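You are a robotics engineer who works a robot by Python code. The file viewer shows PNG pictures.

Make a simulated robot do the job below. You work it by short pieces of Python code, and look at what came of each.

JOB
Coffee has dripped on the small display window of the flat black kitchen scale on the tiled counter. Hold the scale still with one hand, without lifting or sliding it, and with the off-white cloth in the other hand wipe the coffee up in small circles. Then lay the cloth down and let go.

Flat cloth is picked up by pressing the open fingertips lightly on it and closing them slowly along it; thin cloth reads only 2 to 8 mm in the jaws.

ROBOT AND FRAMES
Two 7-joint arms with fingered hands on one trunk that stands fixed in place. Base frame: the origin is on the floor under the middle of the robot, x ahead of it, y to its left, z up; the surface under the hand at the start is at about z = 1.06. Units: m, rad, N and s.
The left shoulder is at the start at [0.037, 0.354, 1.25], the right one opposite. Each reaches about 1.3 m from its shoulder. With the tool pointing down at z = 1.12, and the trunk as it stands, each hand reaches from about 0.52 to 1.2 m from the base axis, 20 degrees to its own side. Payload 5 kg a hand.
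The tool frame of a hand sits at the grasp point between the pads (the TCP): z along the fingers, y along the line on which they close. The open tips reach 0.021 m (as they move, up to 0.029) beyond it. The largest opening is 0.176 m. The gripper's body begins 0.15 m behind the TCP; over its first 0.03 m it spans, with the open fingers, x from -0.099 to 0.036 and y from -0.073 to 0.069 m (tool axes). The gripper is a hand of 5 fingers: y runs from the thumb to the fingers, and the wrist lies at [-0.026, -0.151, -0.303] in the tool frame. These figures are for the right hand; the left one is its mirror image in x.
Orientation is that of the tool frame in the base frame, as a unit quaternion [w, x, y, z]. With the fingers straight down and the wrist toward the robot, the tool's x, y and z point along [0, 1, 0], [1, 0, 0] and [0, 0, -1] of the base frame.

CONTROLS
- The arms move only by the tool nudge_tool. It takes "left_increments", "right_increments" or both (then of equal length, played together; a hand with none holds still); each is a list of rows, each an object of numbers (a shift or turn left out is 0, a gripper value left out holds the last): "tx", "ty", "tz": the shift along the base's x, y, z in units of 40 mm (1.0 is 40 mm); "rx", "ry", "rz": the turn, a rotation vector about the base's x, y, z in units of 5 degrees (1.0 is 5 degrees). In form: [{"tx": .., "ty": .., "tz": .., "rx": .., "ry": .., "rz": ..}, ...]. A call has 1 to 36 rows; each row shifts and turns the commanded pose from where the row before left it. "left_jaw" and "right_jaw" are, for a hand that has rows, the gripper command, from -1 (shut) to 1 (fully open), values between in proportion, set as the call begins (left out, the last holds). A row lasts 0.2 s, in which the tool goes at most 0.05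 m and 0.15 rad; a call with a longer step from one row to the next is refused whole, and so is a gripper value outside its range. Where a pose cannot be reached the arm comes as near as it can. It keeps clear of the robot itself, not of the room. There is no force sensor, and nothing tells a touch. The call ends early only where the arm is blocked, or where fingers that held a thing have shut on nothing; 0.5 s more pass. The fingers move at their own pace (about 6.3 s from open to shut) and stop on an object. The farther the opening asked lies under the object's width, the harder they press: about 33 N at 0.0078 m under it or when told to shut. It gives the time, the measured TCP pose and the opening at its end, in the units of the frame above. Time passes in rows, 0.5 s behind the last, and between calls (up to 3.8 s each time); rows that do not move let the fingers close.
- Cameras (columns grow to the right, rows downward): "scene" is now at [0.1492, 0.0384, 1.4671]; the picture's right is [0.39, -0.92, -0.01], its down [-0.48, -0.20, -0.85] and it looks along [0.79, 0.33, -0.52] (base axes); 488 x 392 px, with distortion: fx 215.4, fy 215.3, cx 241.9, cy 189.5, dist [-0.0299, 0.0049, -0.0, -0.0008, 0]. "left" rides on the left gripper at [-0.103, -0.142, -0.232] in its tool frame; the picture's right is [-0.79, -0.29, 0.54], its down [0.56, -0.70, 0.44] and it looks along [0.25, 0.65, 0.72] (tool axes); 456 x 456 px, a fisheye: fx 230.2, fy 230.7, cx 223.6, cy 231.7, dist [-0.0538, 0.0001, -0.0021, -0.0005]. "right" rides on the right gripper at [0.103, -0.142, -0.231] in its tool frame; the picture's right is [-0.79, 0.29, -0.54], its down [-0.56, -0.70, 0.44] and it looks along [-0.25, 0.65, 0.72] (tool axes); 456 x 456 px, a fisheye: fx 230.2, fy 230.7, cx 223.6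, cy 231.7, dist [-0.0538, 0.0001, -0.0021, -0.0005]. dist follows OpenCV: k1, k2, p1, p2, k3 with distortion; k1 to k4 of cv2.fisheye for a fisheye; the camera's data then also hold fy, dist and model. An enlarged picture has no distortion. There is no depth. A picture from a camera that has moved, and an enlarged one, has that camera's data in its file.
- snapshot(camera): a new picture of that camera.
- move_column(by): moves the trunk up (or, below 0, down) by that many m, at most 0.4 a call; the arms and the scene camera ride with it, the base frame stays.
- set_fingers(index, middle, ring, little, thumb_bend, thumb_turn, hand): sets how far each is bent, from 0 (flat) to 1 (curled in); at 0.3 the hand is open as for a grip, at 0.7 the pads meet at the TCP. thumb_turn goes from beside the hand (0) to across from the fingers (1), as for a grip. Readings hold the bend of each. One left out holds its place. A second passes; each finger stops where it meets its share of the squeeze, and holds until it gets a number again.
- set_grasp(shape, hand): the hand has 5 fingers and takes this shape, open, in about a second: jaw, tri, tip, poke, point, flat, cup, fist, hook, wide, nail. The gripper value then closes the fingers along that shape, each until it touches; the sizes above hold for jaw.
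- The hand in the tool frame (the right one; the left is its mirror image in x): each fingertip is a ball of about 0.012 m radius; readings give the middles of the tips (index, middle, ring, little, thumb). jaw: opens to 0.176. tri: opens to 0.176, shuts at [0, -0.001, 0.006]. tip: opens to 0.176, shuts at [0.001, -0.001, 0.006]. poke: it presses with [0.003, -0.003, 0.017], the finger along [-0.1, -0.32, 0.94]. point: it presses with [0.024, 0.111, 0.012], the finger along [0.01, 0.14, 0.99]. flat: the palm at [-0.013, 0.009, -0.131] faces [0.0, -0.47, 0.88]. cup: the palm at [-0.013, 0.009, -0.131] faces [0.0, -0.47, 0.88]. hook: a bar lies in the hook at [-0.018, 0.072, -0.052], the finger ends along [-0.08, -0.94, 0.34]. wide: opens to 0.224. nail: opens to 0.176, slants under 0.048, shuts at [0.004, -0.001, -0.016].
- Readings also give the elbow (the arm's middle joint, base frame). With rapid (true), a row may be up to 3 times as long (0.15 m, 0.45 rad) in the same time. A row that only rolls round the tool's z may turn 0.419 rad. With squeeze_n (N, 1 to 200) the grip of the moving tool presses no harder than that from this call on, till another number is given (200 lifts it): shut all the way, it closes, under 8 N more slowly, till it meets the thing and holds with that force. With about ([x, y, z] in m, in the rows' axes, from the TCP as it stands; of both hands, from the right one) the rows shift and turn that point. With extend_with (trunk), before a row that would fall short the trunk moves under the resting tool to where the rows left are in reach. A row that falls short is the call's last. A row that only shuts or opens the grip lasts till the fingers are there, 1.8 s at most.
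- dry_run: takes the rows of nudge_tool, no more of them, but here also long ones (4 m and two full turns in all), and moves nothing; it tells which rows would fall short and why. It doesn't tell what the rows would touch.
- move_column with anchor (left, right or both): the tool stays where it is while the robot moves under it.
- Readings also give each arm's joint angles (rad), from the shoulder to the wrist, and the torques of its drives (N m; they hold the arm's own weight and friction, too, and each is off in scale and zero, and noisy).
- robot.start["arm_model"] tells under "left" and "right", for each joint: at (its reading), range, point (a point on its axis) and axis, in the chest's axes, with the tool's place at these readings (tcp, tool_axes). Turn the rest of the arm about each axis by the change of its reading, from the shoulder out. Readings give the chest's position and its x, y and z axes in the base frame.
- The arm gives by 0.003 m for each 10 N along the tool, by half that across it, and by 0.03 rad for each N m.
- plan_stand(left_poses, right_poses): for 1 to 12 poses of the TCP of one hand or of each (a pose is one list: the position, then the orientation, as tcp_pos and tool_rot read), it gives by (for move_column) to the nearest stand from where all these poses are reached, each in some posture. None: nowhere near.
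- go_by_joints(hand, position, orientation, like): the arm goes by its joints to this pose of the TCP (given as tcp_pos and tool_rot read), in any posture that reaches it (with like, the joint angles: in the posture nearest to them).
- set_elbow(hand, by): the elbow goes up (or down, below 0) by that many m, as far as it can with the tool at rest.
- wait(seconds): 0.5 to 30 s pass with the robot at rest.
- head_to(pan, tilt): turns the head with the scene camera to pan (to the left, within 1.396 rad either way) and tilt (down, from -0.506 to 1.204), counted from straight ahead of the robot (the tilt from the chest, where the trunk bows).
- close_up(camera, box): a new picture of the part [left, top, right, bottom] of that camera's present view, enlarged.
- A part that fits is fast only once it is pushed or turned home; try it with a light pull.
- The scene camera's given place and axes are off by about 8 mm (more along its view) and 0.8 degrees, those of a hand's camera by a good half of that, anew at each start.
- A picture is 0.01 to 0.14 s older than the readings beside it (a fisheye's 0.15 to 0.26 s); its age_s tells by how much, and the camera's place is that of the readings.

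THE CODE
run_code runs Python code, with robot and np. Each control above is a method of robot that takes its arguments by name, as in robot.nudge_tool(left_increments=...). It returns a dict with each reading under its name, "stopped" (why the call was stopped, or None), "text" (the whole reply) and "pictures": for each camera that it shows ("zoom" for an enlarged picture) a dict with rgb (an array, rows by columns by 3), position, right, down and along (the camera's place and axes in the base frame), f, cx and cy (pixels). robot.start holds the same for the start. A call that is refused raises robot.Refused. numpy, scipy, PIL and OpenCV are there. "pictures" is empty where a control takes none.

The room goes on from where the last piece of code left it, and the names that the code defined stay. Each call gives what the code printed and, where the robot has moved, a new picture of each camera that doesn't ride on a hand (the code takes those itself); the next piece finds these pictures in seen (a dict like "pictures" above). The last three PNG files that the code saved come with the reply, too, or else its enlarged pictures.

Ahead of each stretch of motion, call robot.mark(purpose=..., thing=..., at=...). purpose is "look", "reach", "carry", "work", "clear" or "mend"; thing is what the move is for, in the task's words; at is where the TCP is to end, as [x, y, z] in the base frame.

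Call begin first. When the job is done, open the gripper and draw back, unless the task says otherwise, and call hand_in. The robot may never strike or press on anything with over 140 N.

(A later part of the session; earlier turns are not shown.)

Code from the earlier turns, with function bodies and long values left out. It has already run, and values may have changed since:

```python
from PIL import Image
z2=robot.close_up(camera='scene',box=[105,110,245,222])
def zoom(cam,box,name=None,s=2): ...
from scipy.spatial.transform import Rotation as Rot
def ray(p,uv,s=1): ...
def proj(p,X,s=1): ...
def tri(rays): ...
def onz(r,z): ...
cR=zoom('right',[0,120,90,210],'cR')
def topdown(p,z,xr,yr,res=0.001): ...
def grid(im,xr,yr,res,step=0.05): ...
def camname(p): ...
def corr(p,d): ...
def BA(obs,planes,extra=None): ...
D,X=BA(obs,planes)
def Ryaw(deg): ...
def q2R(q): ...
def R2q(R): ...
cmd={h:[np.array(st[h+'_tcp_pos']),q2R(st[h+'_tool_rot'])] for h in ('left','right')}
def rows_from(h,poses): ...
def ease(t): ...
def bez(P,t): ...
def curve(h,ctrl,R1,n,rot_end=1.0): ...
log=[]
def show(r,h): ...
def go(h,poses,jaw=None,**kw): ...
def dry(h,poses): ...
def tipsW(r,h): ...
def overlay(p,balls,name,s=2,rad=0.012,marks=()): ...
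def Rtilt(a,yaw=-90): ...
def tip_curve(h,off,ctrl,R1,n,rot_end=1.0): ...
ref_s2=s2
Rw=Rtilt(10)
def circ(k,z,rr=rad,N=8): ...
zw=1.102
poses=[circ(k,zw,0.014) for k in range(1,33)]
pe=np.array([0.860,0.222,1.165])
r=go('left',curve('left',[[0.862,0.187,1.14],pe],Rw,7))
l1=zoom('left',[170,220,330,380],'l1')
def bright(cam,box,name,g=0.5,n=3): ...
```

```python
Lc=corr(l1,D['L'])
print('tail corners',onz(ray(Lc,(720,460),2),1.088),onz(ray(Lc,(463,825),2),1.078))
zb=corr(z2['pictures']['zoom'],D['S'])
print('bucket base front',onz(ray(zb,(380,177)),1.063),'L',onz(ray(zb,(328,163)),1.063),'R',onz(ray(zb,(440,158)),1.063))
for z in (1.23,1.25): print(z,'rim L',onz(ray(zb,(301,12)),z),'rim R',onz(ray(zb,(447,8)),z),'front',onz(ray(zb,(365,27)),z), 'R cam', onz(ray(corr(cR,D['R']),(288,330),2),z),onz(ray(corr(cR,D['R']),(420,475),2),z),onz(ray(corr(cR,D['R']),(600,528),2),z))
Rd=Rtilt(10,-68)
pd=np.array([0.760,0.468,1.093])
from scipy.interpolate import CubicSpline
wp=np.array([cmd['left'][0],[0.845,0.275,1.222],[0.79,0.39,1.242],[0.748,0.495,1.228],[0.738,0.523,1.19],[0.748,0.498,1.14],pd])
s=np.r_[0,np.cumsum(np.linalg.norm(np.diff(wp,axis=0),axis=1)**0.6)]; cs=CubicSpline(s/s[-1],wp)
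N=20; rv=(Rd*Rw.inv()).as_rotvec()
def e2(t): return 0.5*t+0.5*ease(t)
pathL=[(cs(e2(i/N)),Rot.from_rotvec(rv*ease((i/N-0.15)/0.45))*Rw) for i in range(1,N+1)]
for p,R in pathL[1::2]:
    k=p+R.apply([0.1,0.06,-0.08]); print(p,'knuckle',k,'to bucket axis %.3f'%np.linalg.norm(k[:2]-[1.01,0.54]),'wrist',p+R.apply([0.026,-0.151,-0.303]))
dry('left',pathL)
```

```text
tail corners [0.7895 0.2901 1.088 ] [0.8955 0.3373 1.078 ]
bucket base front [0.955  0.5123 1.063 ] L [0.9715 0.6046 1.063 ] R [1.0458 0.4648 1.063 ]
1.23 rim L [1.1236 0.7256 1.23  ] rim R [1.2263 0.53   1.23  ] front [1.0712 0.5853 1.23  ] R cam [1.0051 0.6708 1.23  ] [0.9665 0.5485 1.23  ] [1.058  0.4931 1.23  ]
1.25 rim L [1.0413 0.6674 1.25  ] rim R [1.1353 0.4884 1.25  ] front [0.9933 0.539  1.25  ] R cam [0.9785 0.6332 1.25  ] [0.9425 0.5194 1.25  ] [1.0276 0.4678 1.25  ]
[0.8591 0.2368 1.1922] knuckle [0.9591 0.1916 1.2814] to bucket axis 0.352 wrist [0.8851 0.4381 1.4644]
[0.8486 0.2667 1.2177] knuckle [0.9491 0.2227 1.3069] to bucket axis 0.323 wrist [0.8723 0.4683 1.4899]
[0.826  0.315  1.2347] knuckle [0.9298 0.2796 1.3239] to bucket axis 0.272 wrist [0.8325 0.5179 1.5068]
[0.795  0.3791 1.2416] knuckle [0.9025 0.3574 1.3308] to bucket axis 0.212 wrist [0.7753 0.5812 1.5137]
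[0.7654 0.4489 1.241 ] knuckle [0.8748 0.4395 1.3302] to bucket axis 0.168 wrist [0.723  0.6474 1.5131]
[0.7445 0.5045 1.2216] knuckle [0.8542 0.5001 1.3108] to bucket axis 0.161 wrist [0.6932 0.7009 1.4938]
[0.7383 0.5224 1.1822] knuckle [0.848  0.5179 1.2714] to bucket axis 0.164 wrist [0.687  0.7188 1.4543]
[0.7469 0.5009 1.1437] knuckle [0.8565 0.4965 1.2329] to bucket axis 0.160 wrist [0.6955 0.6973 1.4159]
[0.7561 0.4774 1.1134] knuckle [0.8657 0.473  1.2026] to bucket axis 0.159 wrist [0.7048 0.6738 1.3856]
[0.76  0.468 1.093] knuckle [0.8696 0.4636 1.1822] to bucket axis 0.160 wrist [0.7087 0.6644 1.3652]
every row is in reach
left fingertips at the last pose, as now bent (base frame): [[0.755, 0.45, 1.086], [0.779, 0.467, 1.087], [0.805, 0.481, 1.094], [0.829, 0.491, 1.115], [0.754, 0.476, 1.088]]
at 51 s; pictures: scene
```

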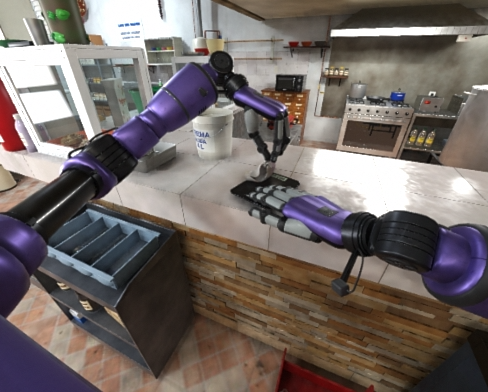

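```python
pd=np.array([0.784,0.468,1.093])
wp=np.array([cmd['left'][0],[0.848,0.275,1.222],[0.802,0.39,1.245],[0.766,0.495,1.232],[0.757,0.520,1.19],[0.770,0.496,1.14],pd])
s=np.r_[0,np.cumsum(np.linalg.norm(np.diff(wp,axis=0),axis=1)**0.6)]; cs=CubicSpline(s/s[-1],wp)
pathL=[(cs(e2(i/N)),Rot.from_rotvec(rv*ease((i/N-0.15)/0.45))*Rw) for i in range(1,N+1)]
d=robot.dry_run(left_increments=rows_from('left',pathL)); print(d['text'])
if 'every row is in reach' in d['text']:
    robot.mark(purpose='carry',thing='off-white cloth',at=pd.tolist())
    r=go('left',pathL); show(r,'right')
    s1=zoom('scene',[140,135,240,215],'s1')
    L1=robot.snapshot(camera='left')['pictures']['left']
    Image.fromarray(L1['rgb']).resize((912,912),Image.LANCZOS).save('L1.png')
    bright('scene',[240,158,304,209],'s2',0.7,1)
```

```text
every row is in reach
left fingertips at the last pose, as now bent (base frame): [[0.779, 0.45, 1.086], [0.803, 0.467, 1.087], [0.829, 0.48, 1.094], [0.853, 0.491, 1.115], [0.778, 0.475, 1.088]]
left t 55.2 stopped None pos [0.7819 0.4676 1.0959] err [-0.0021 -0.0004  0.0029] roterr [ 0.0009  0.0011 -0.0042] open 0.0001
 bend [0.67, 0.71, 0.71, 0.71, 0.7, 1.0] q [1.319, 1.044, -0.833, 1.496, 1.943, -1.415, -0.763] tau [53.78, 11.68, 28.84, 3.03, 2.51, 2.81, 0.18] elbow [0.3061, 0.7712, 1.1867]
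 tips tool [[-0.009, 0.0141, 0.0087], [0.0187, 0.0088, 0.0071], [0.0477, 0.0057, -0.0005], [0.0741, 0.0085, -0.0212], [-0.0005, -0.0083, 0.003]]
 tips base [[0.7792, 0.45, 1.0898], [0.8029, 0.4653, 1.0904], [0.8283, 0.4801, 1.0973], [0.8525, 0.4907, 1.1182], [0.7786, 0.4745, 1.0915]] chest [0.0332, -0.0006, 1.2507]
right t 55.2 stopped None pos [0.6359 0.1024 0.981 ] err [-0.0024 -0.0011  0.0058] roterr [ 0.0318 -0.0289  0.002 ] open 0.0
 bend [0.0, 0.0, 0.0, 0.0, 0.7, 0.0] q [1.281, 0.524, -1.3, 2.175, 0.679, -0.965, 0.752] tau [48.03, -11.37, 29.18, 7.78, -2.0, 3.07, 0.57] elbow [0.4641, -0.5724, 1.1011]
 tips tool [[0.0209, 0.1683, -0.0424], [-0.0192, 0.1853, -0.0351], [-0.0568, 0.1711, -0.0424], [-0.0962, 0.1334, -0.0639], [0.0707, 0.0994, -0.0821]]
 tips base [[0.6965, 0.2274, 1.0871], [0.74, 0.2196, 1.0876], [0.7617, 0.185, 1.089], [0.7692, 0.1271, 1.094], [0.6103, 0.1912, 1.0954]] chest [0.0332, -0.0006, 1.2507]
at 55 s; pictures: scene, s1.png, L1.png, s2.png
```

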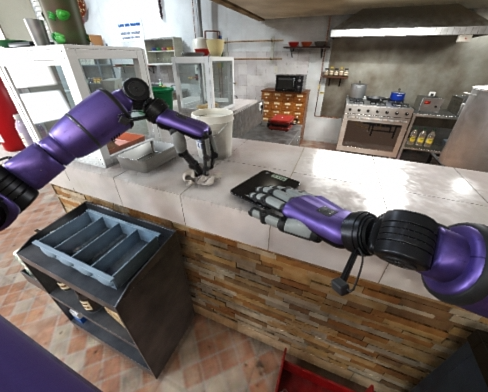

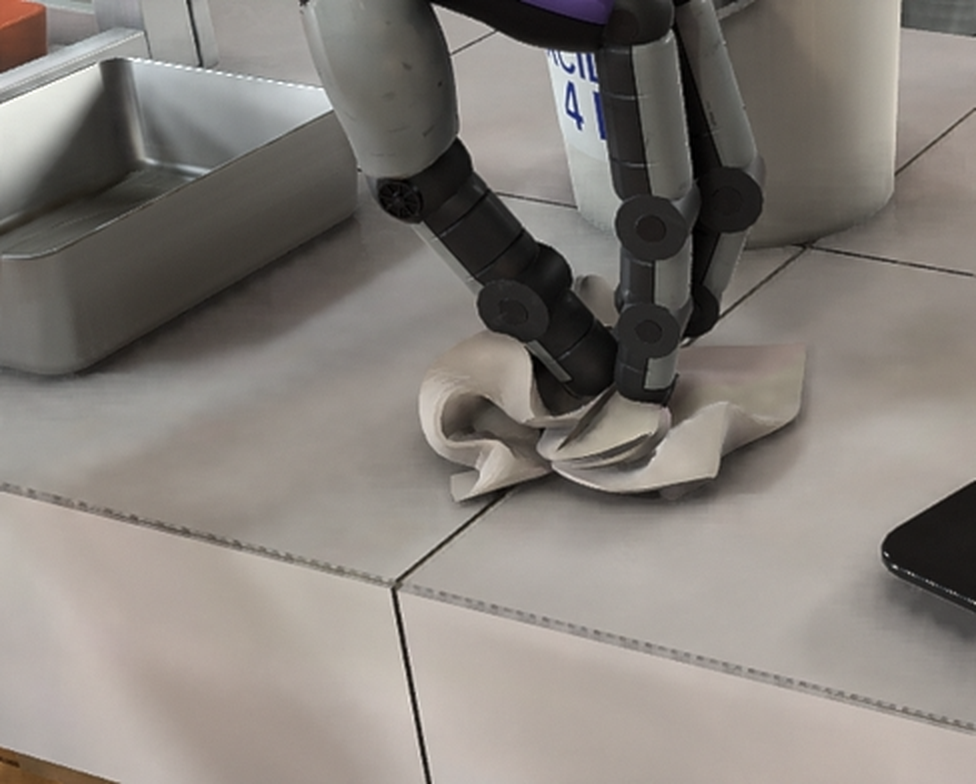

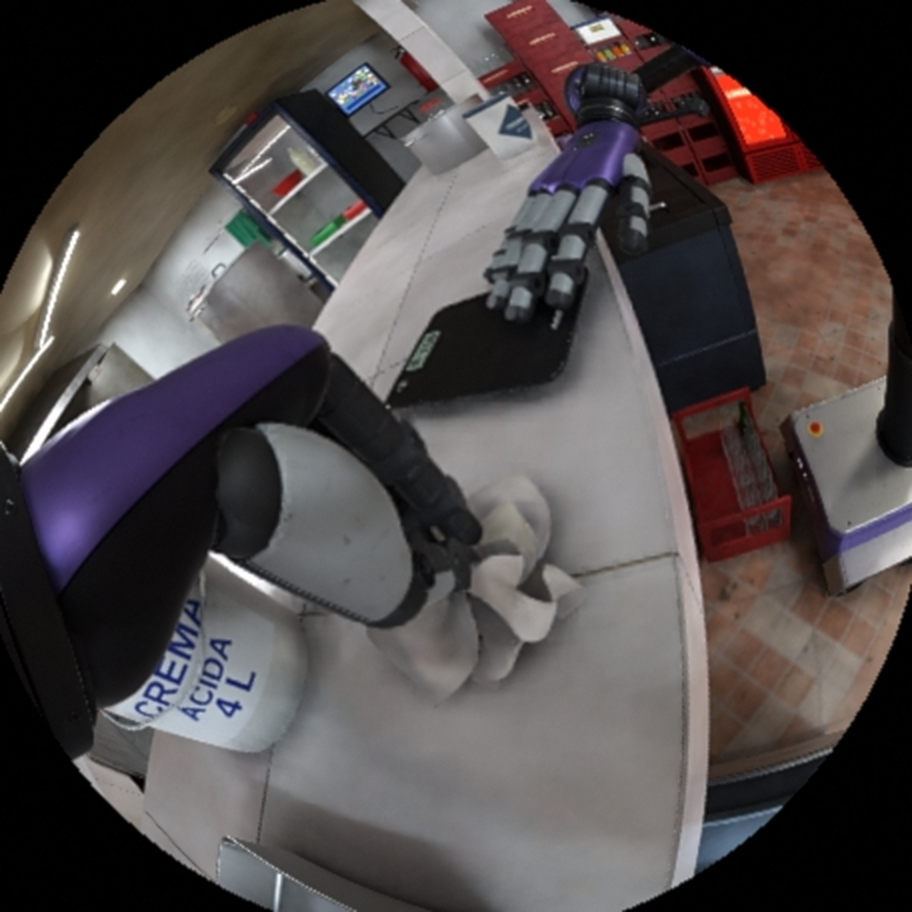

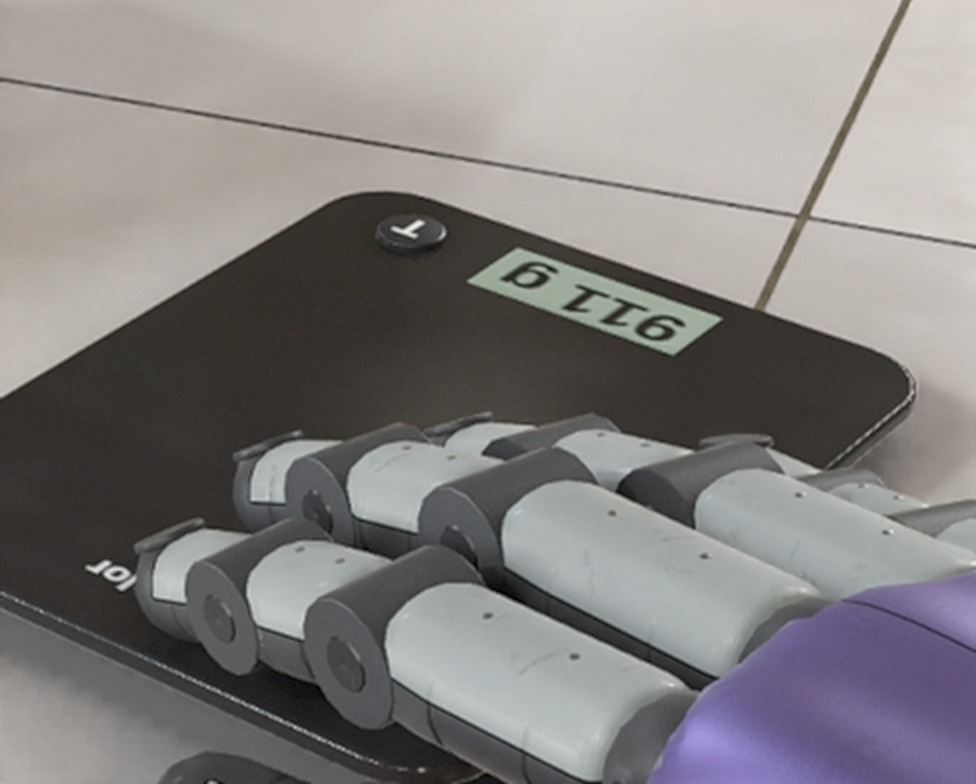

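```python
pL,RL=cmd['left']; pR,RR=cmd['right']
endL=np.array([0.70,0.475,1.23]); RendL=Rtilt(10,-45); rv=(RendL*RL.inv()).as_rotvec()
pathL=[(pL+[0,0,0.0015*k],RL) for k in range(1,8)]
b0=pathL[-1][0]
pathL+=[(bez([b0,b0+[0,0,0.09],endL],ease(i/11)),Rot.from_rotvec(rv*ease((i/11-0.25)/0.75))*RL) for i in range(1,12)]
endR=pR+[-0.05,-0.09,0.11]
pathR=[(pR,RR)]*5+[(bez([pR,pR+[0,0,0.05],pR+[0,0,0.10],endR],ease(i/13)),RR) for i in range(1,14)]
rl,rr=rows_from('left',pathL),rows_from('right',pathR)
d=robot.dry_run(left_increments=rl,right_increments=rr); print(d['text'])
if 'every row is in reach' in d['text']:
    robot.mark(purpose='clear',thing='off-white cloth and kitchen scale',at=endL.tolist())
    r=robot.nudge_tool(left_increments=rl,right_increments=rr,left_jaw=0.2); log.append(r)
    cmd['left']=list(pathL[-1]); cmd['right']=list(pathR[-1]); show(r,'left'); show(r,'right')
    s1=zoom('scene',[140,135,240,215],'s1')
    s2=zoom('scene',[215,150,315,230],'s2')
    L1=robot.snapshot(camera='left')['pictures']['left']
    Image.fromarray(L1['rgb']).resize((912,912),Image.LANCZOS).save('L1.png')
```

```text
every row is in reach
left fingertips at the last pose, as now bent (base frame): [[0.703, 0.458, 1.223], [0.718, 0.482, 1.224], [0.736, 0.505, 1.231], [0.754, 0.523, 1.252], [0.692, 0.479, 1.225]]
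right fingertips at the last pose, as now bent (base frame): [[0.649, 0.14, 1.187], [0.694, 0.133, 1.186], [0.715, 0.098, 1.187], [0.722, 0.04, 1.194], [0.563, 0.105, 1.197]]
left t 59.4 stopped None pos [0.699  0.4746 1.2306] err [-0.001  -0.0004  0.0006] roterr [ 0.0053  0.0006 -0.0025] open 0.1046
 bend [0.46, 0.46, 0.46, 0.46, 0.47, 0.99] q [1.477, 1.244, -0.801, 1.834, 1.819, -1.36, -0.157] tau [45.35, 7.23, 31.68, -3.4, 0.24, 5.6, -0.18] elbow [0.2253, 0.8189, 1.2437]
 tips tool [[-0.0108, 0.065, 0.0074], [0.0191, 0.0647, 0.0069], [0.0481, 0.0662, 0.0005], [0.0749, 0.0698, -0.0216], [-0.0002, -0.0659, 0.0055]]
 tips base [[0.7374, 0.4207, 1.2343], [0.7583, 0.442, 1.2348], [0.7791, 0.4622, 1.2415], [0.798, 0.4812, 1.264], [0.6537, 0.5199, 1.214]] chest [0.0346, -0.0004, 1.25]
right t 59.4 stopped None pos [0.587  0.0141 1.0848] err [-0.0013  0.0006 -0.0004] roterr [-0.0011 -0.0041  0.0046] open 0.1682
 bend [0.0, 0.0, 0.0, 0.0, 0.7, 0.0] q [1.445, 0.696, -1.185, 2.349, 0.981, -1.061, 0.745] tau [50.31, -9.17, 33.24, 0.33, -4.23, 5.81, 0.74] elbow [0.4364, -0.6491, 1.1841]
 tips tool [[0.0209, 0.1683, -0.0424], [-0.0189, 0.1856, -0.0337], [-0.0576, 0.1713, -0.0423], [-0.0962, 0.1334, -0.0639], [0.0707, 0.0994, -0.0821]]
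 tips base [[0.6498, 0.1427, 1.1852], [0.6935, 0.1358, 1.1837], [0.7159, 0.1002, 1.1869], [0.723, 0.0428, 1.1935], [0.564, 0.1066, 1.1968]] chest [0.0346, -0.0004, 1.25]
at 59 s; pictures: scene, s1.png, s2.png, L1.png
```

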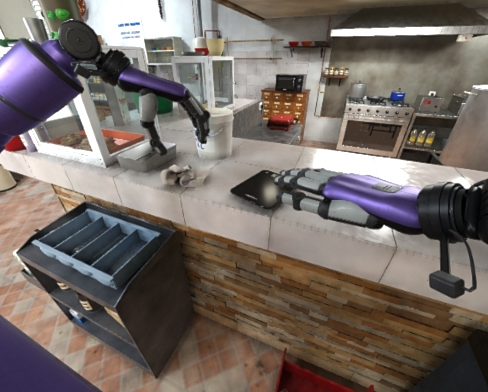

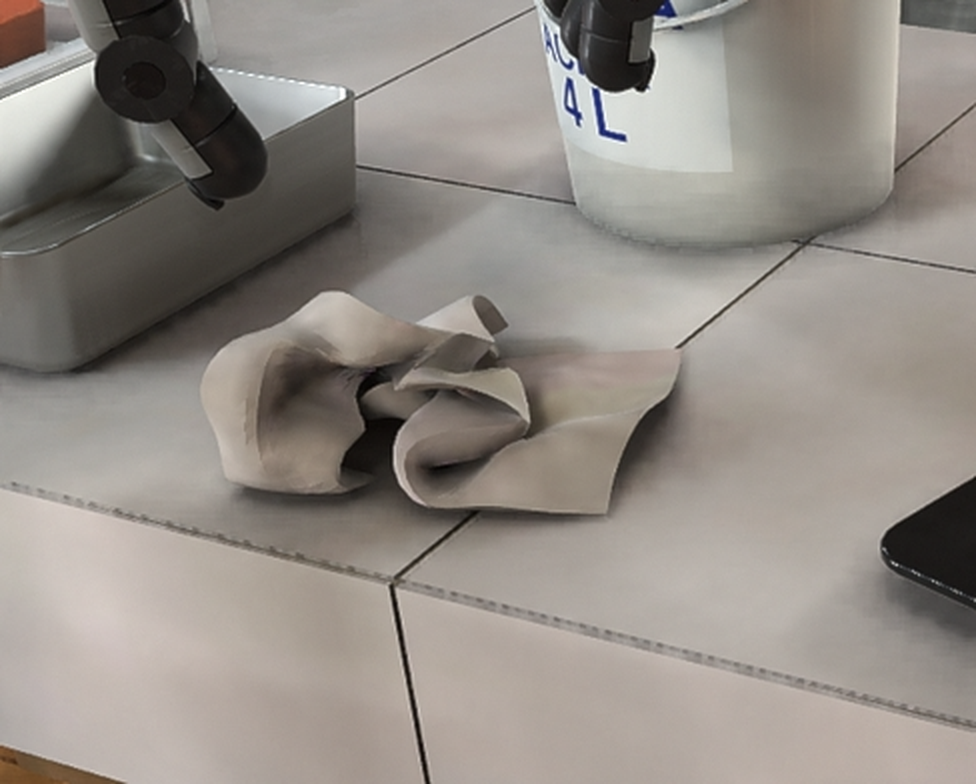

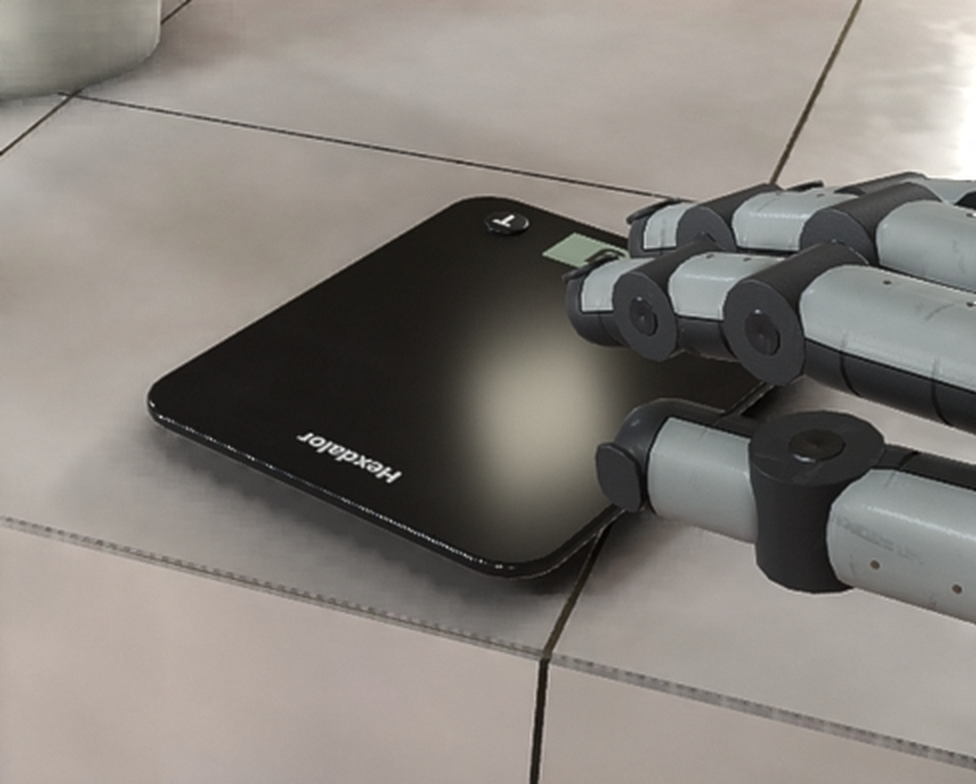

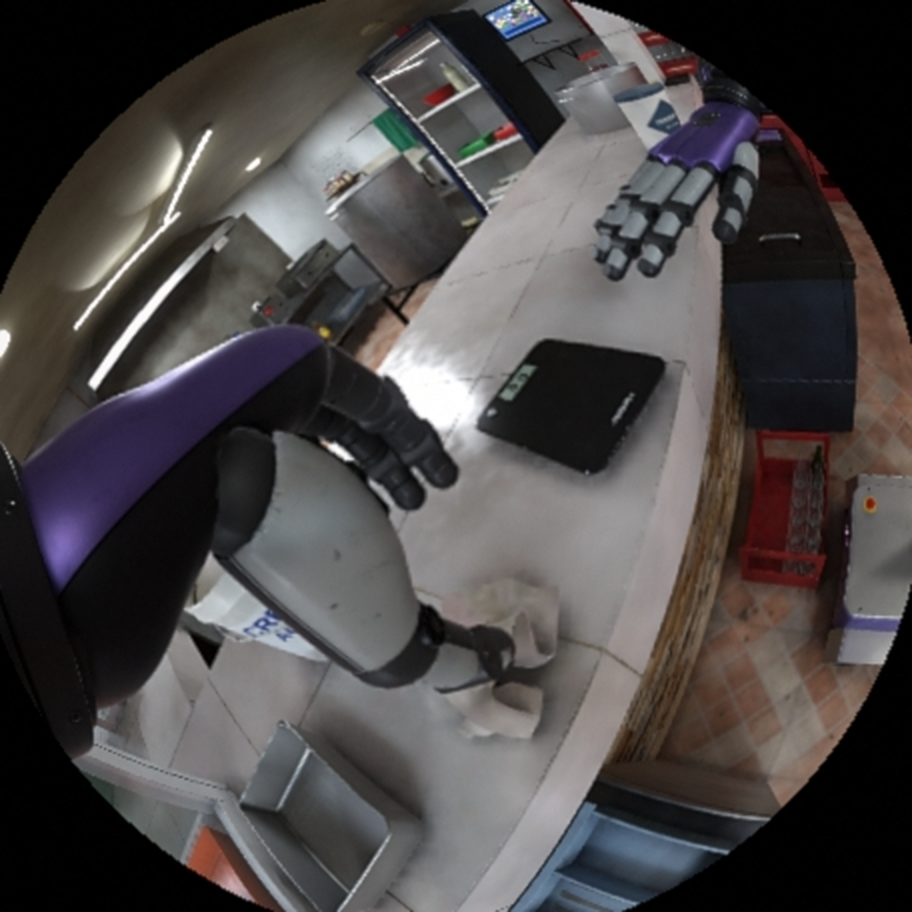

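```python
bright('left',[235,165,290,220],'f1',0.7,1)
f2=zoom('left',[200,275,310,385],'f2')
```

```text
at 59 s; pictures: f1.png, f2.png
```

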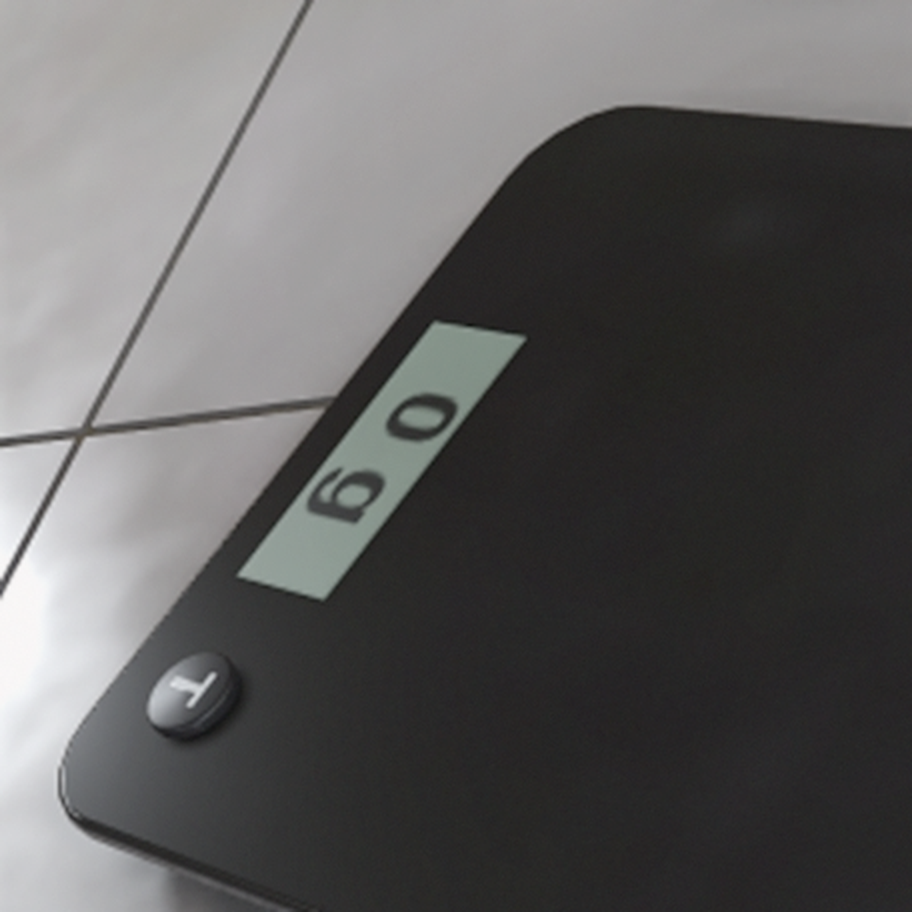

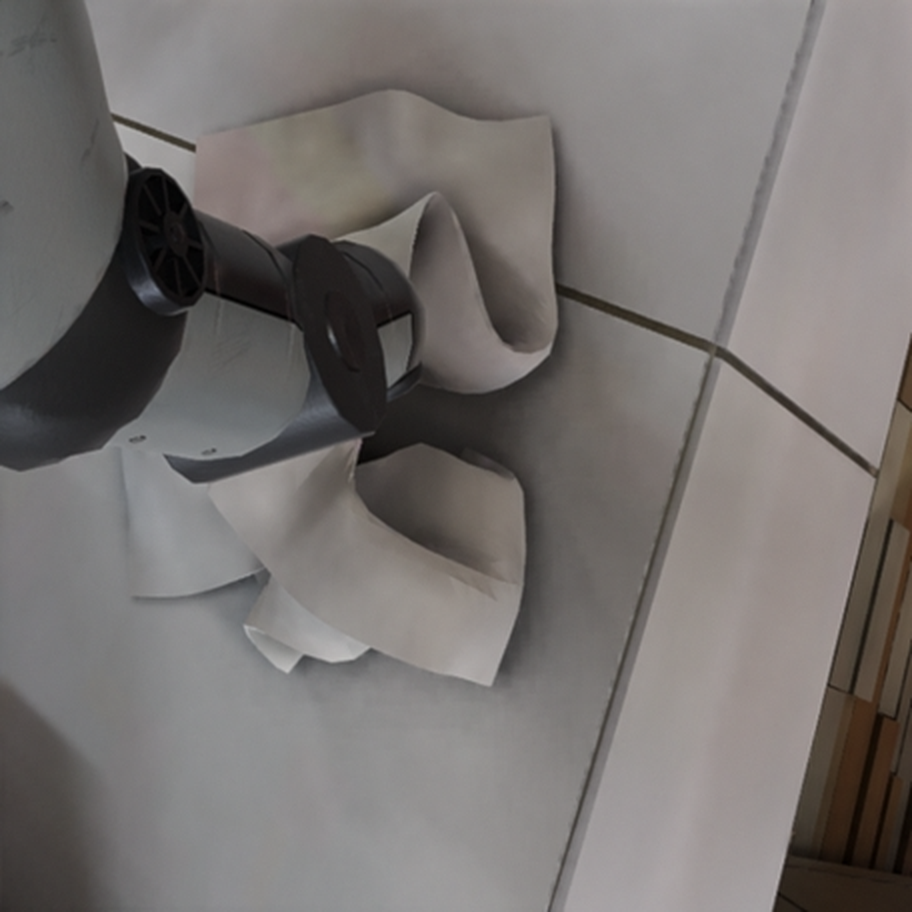

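Request:
hand_in()

```text
Handed in.
```

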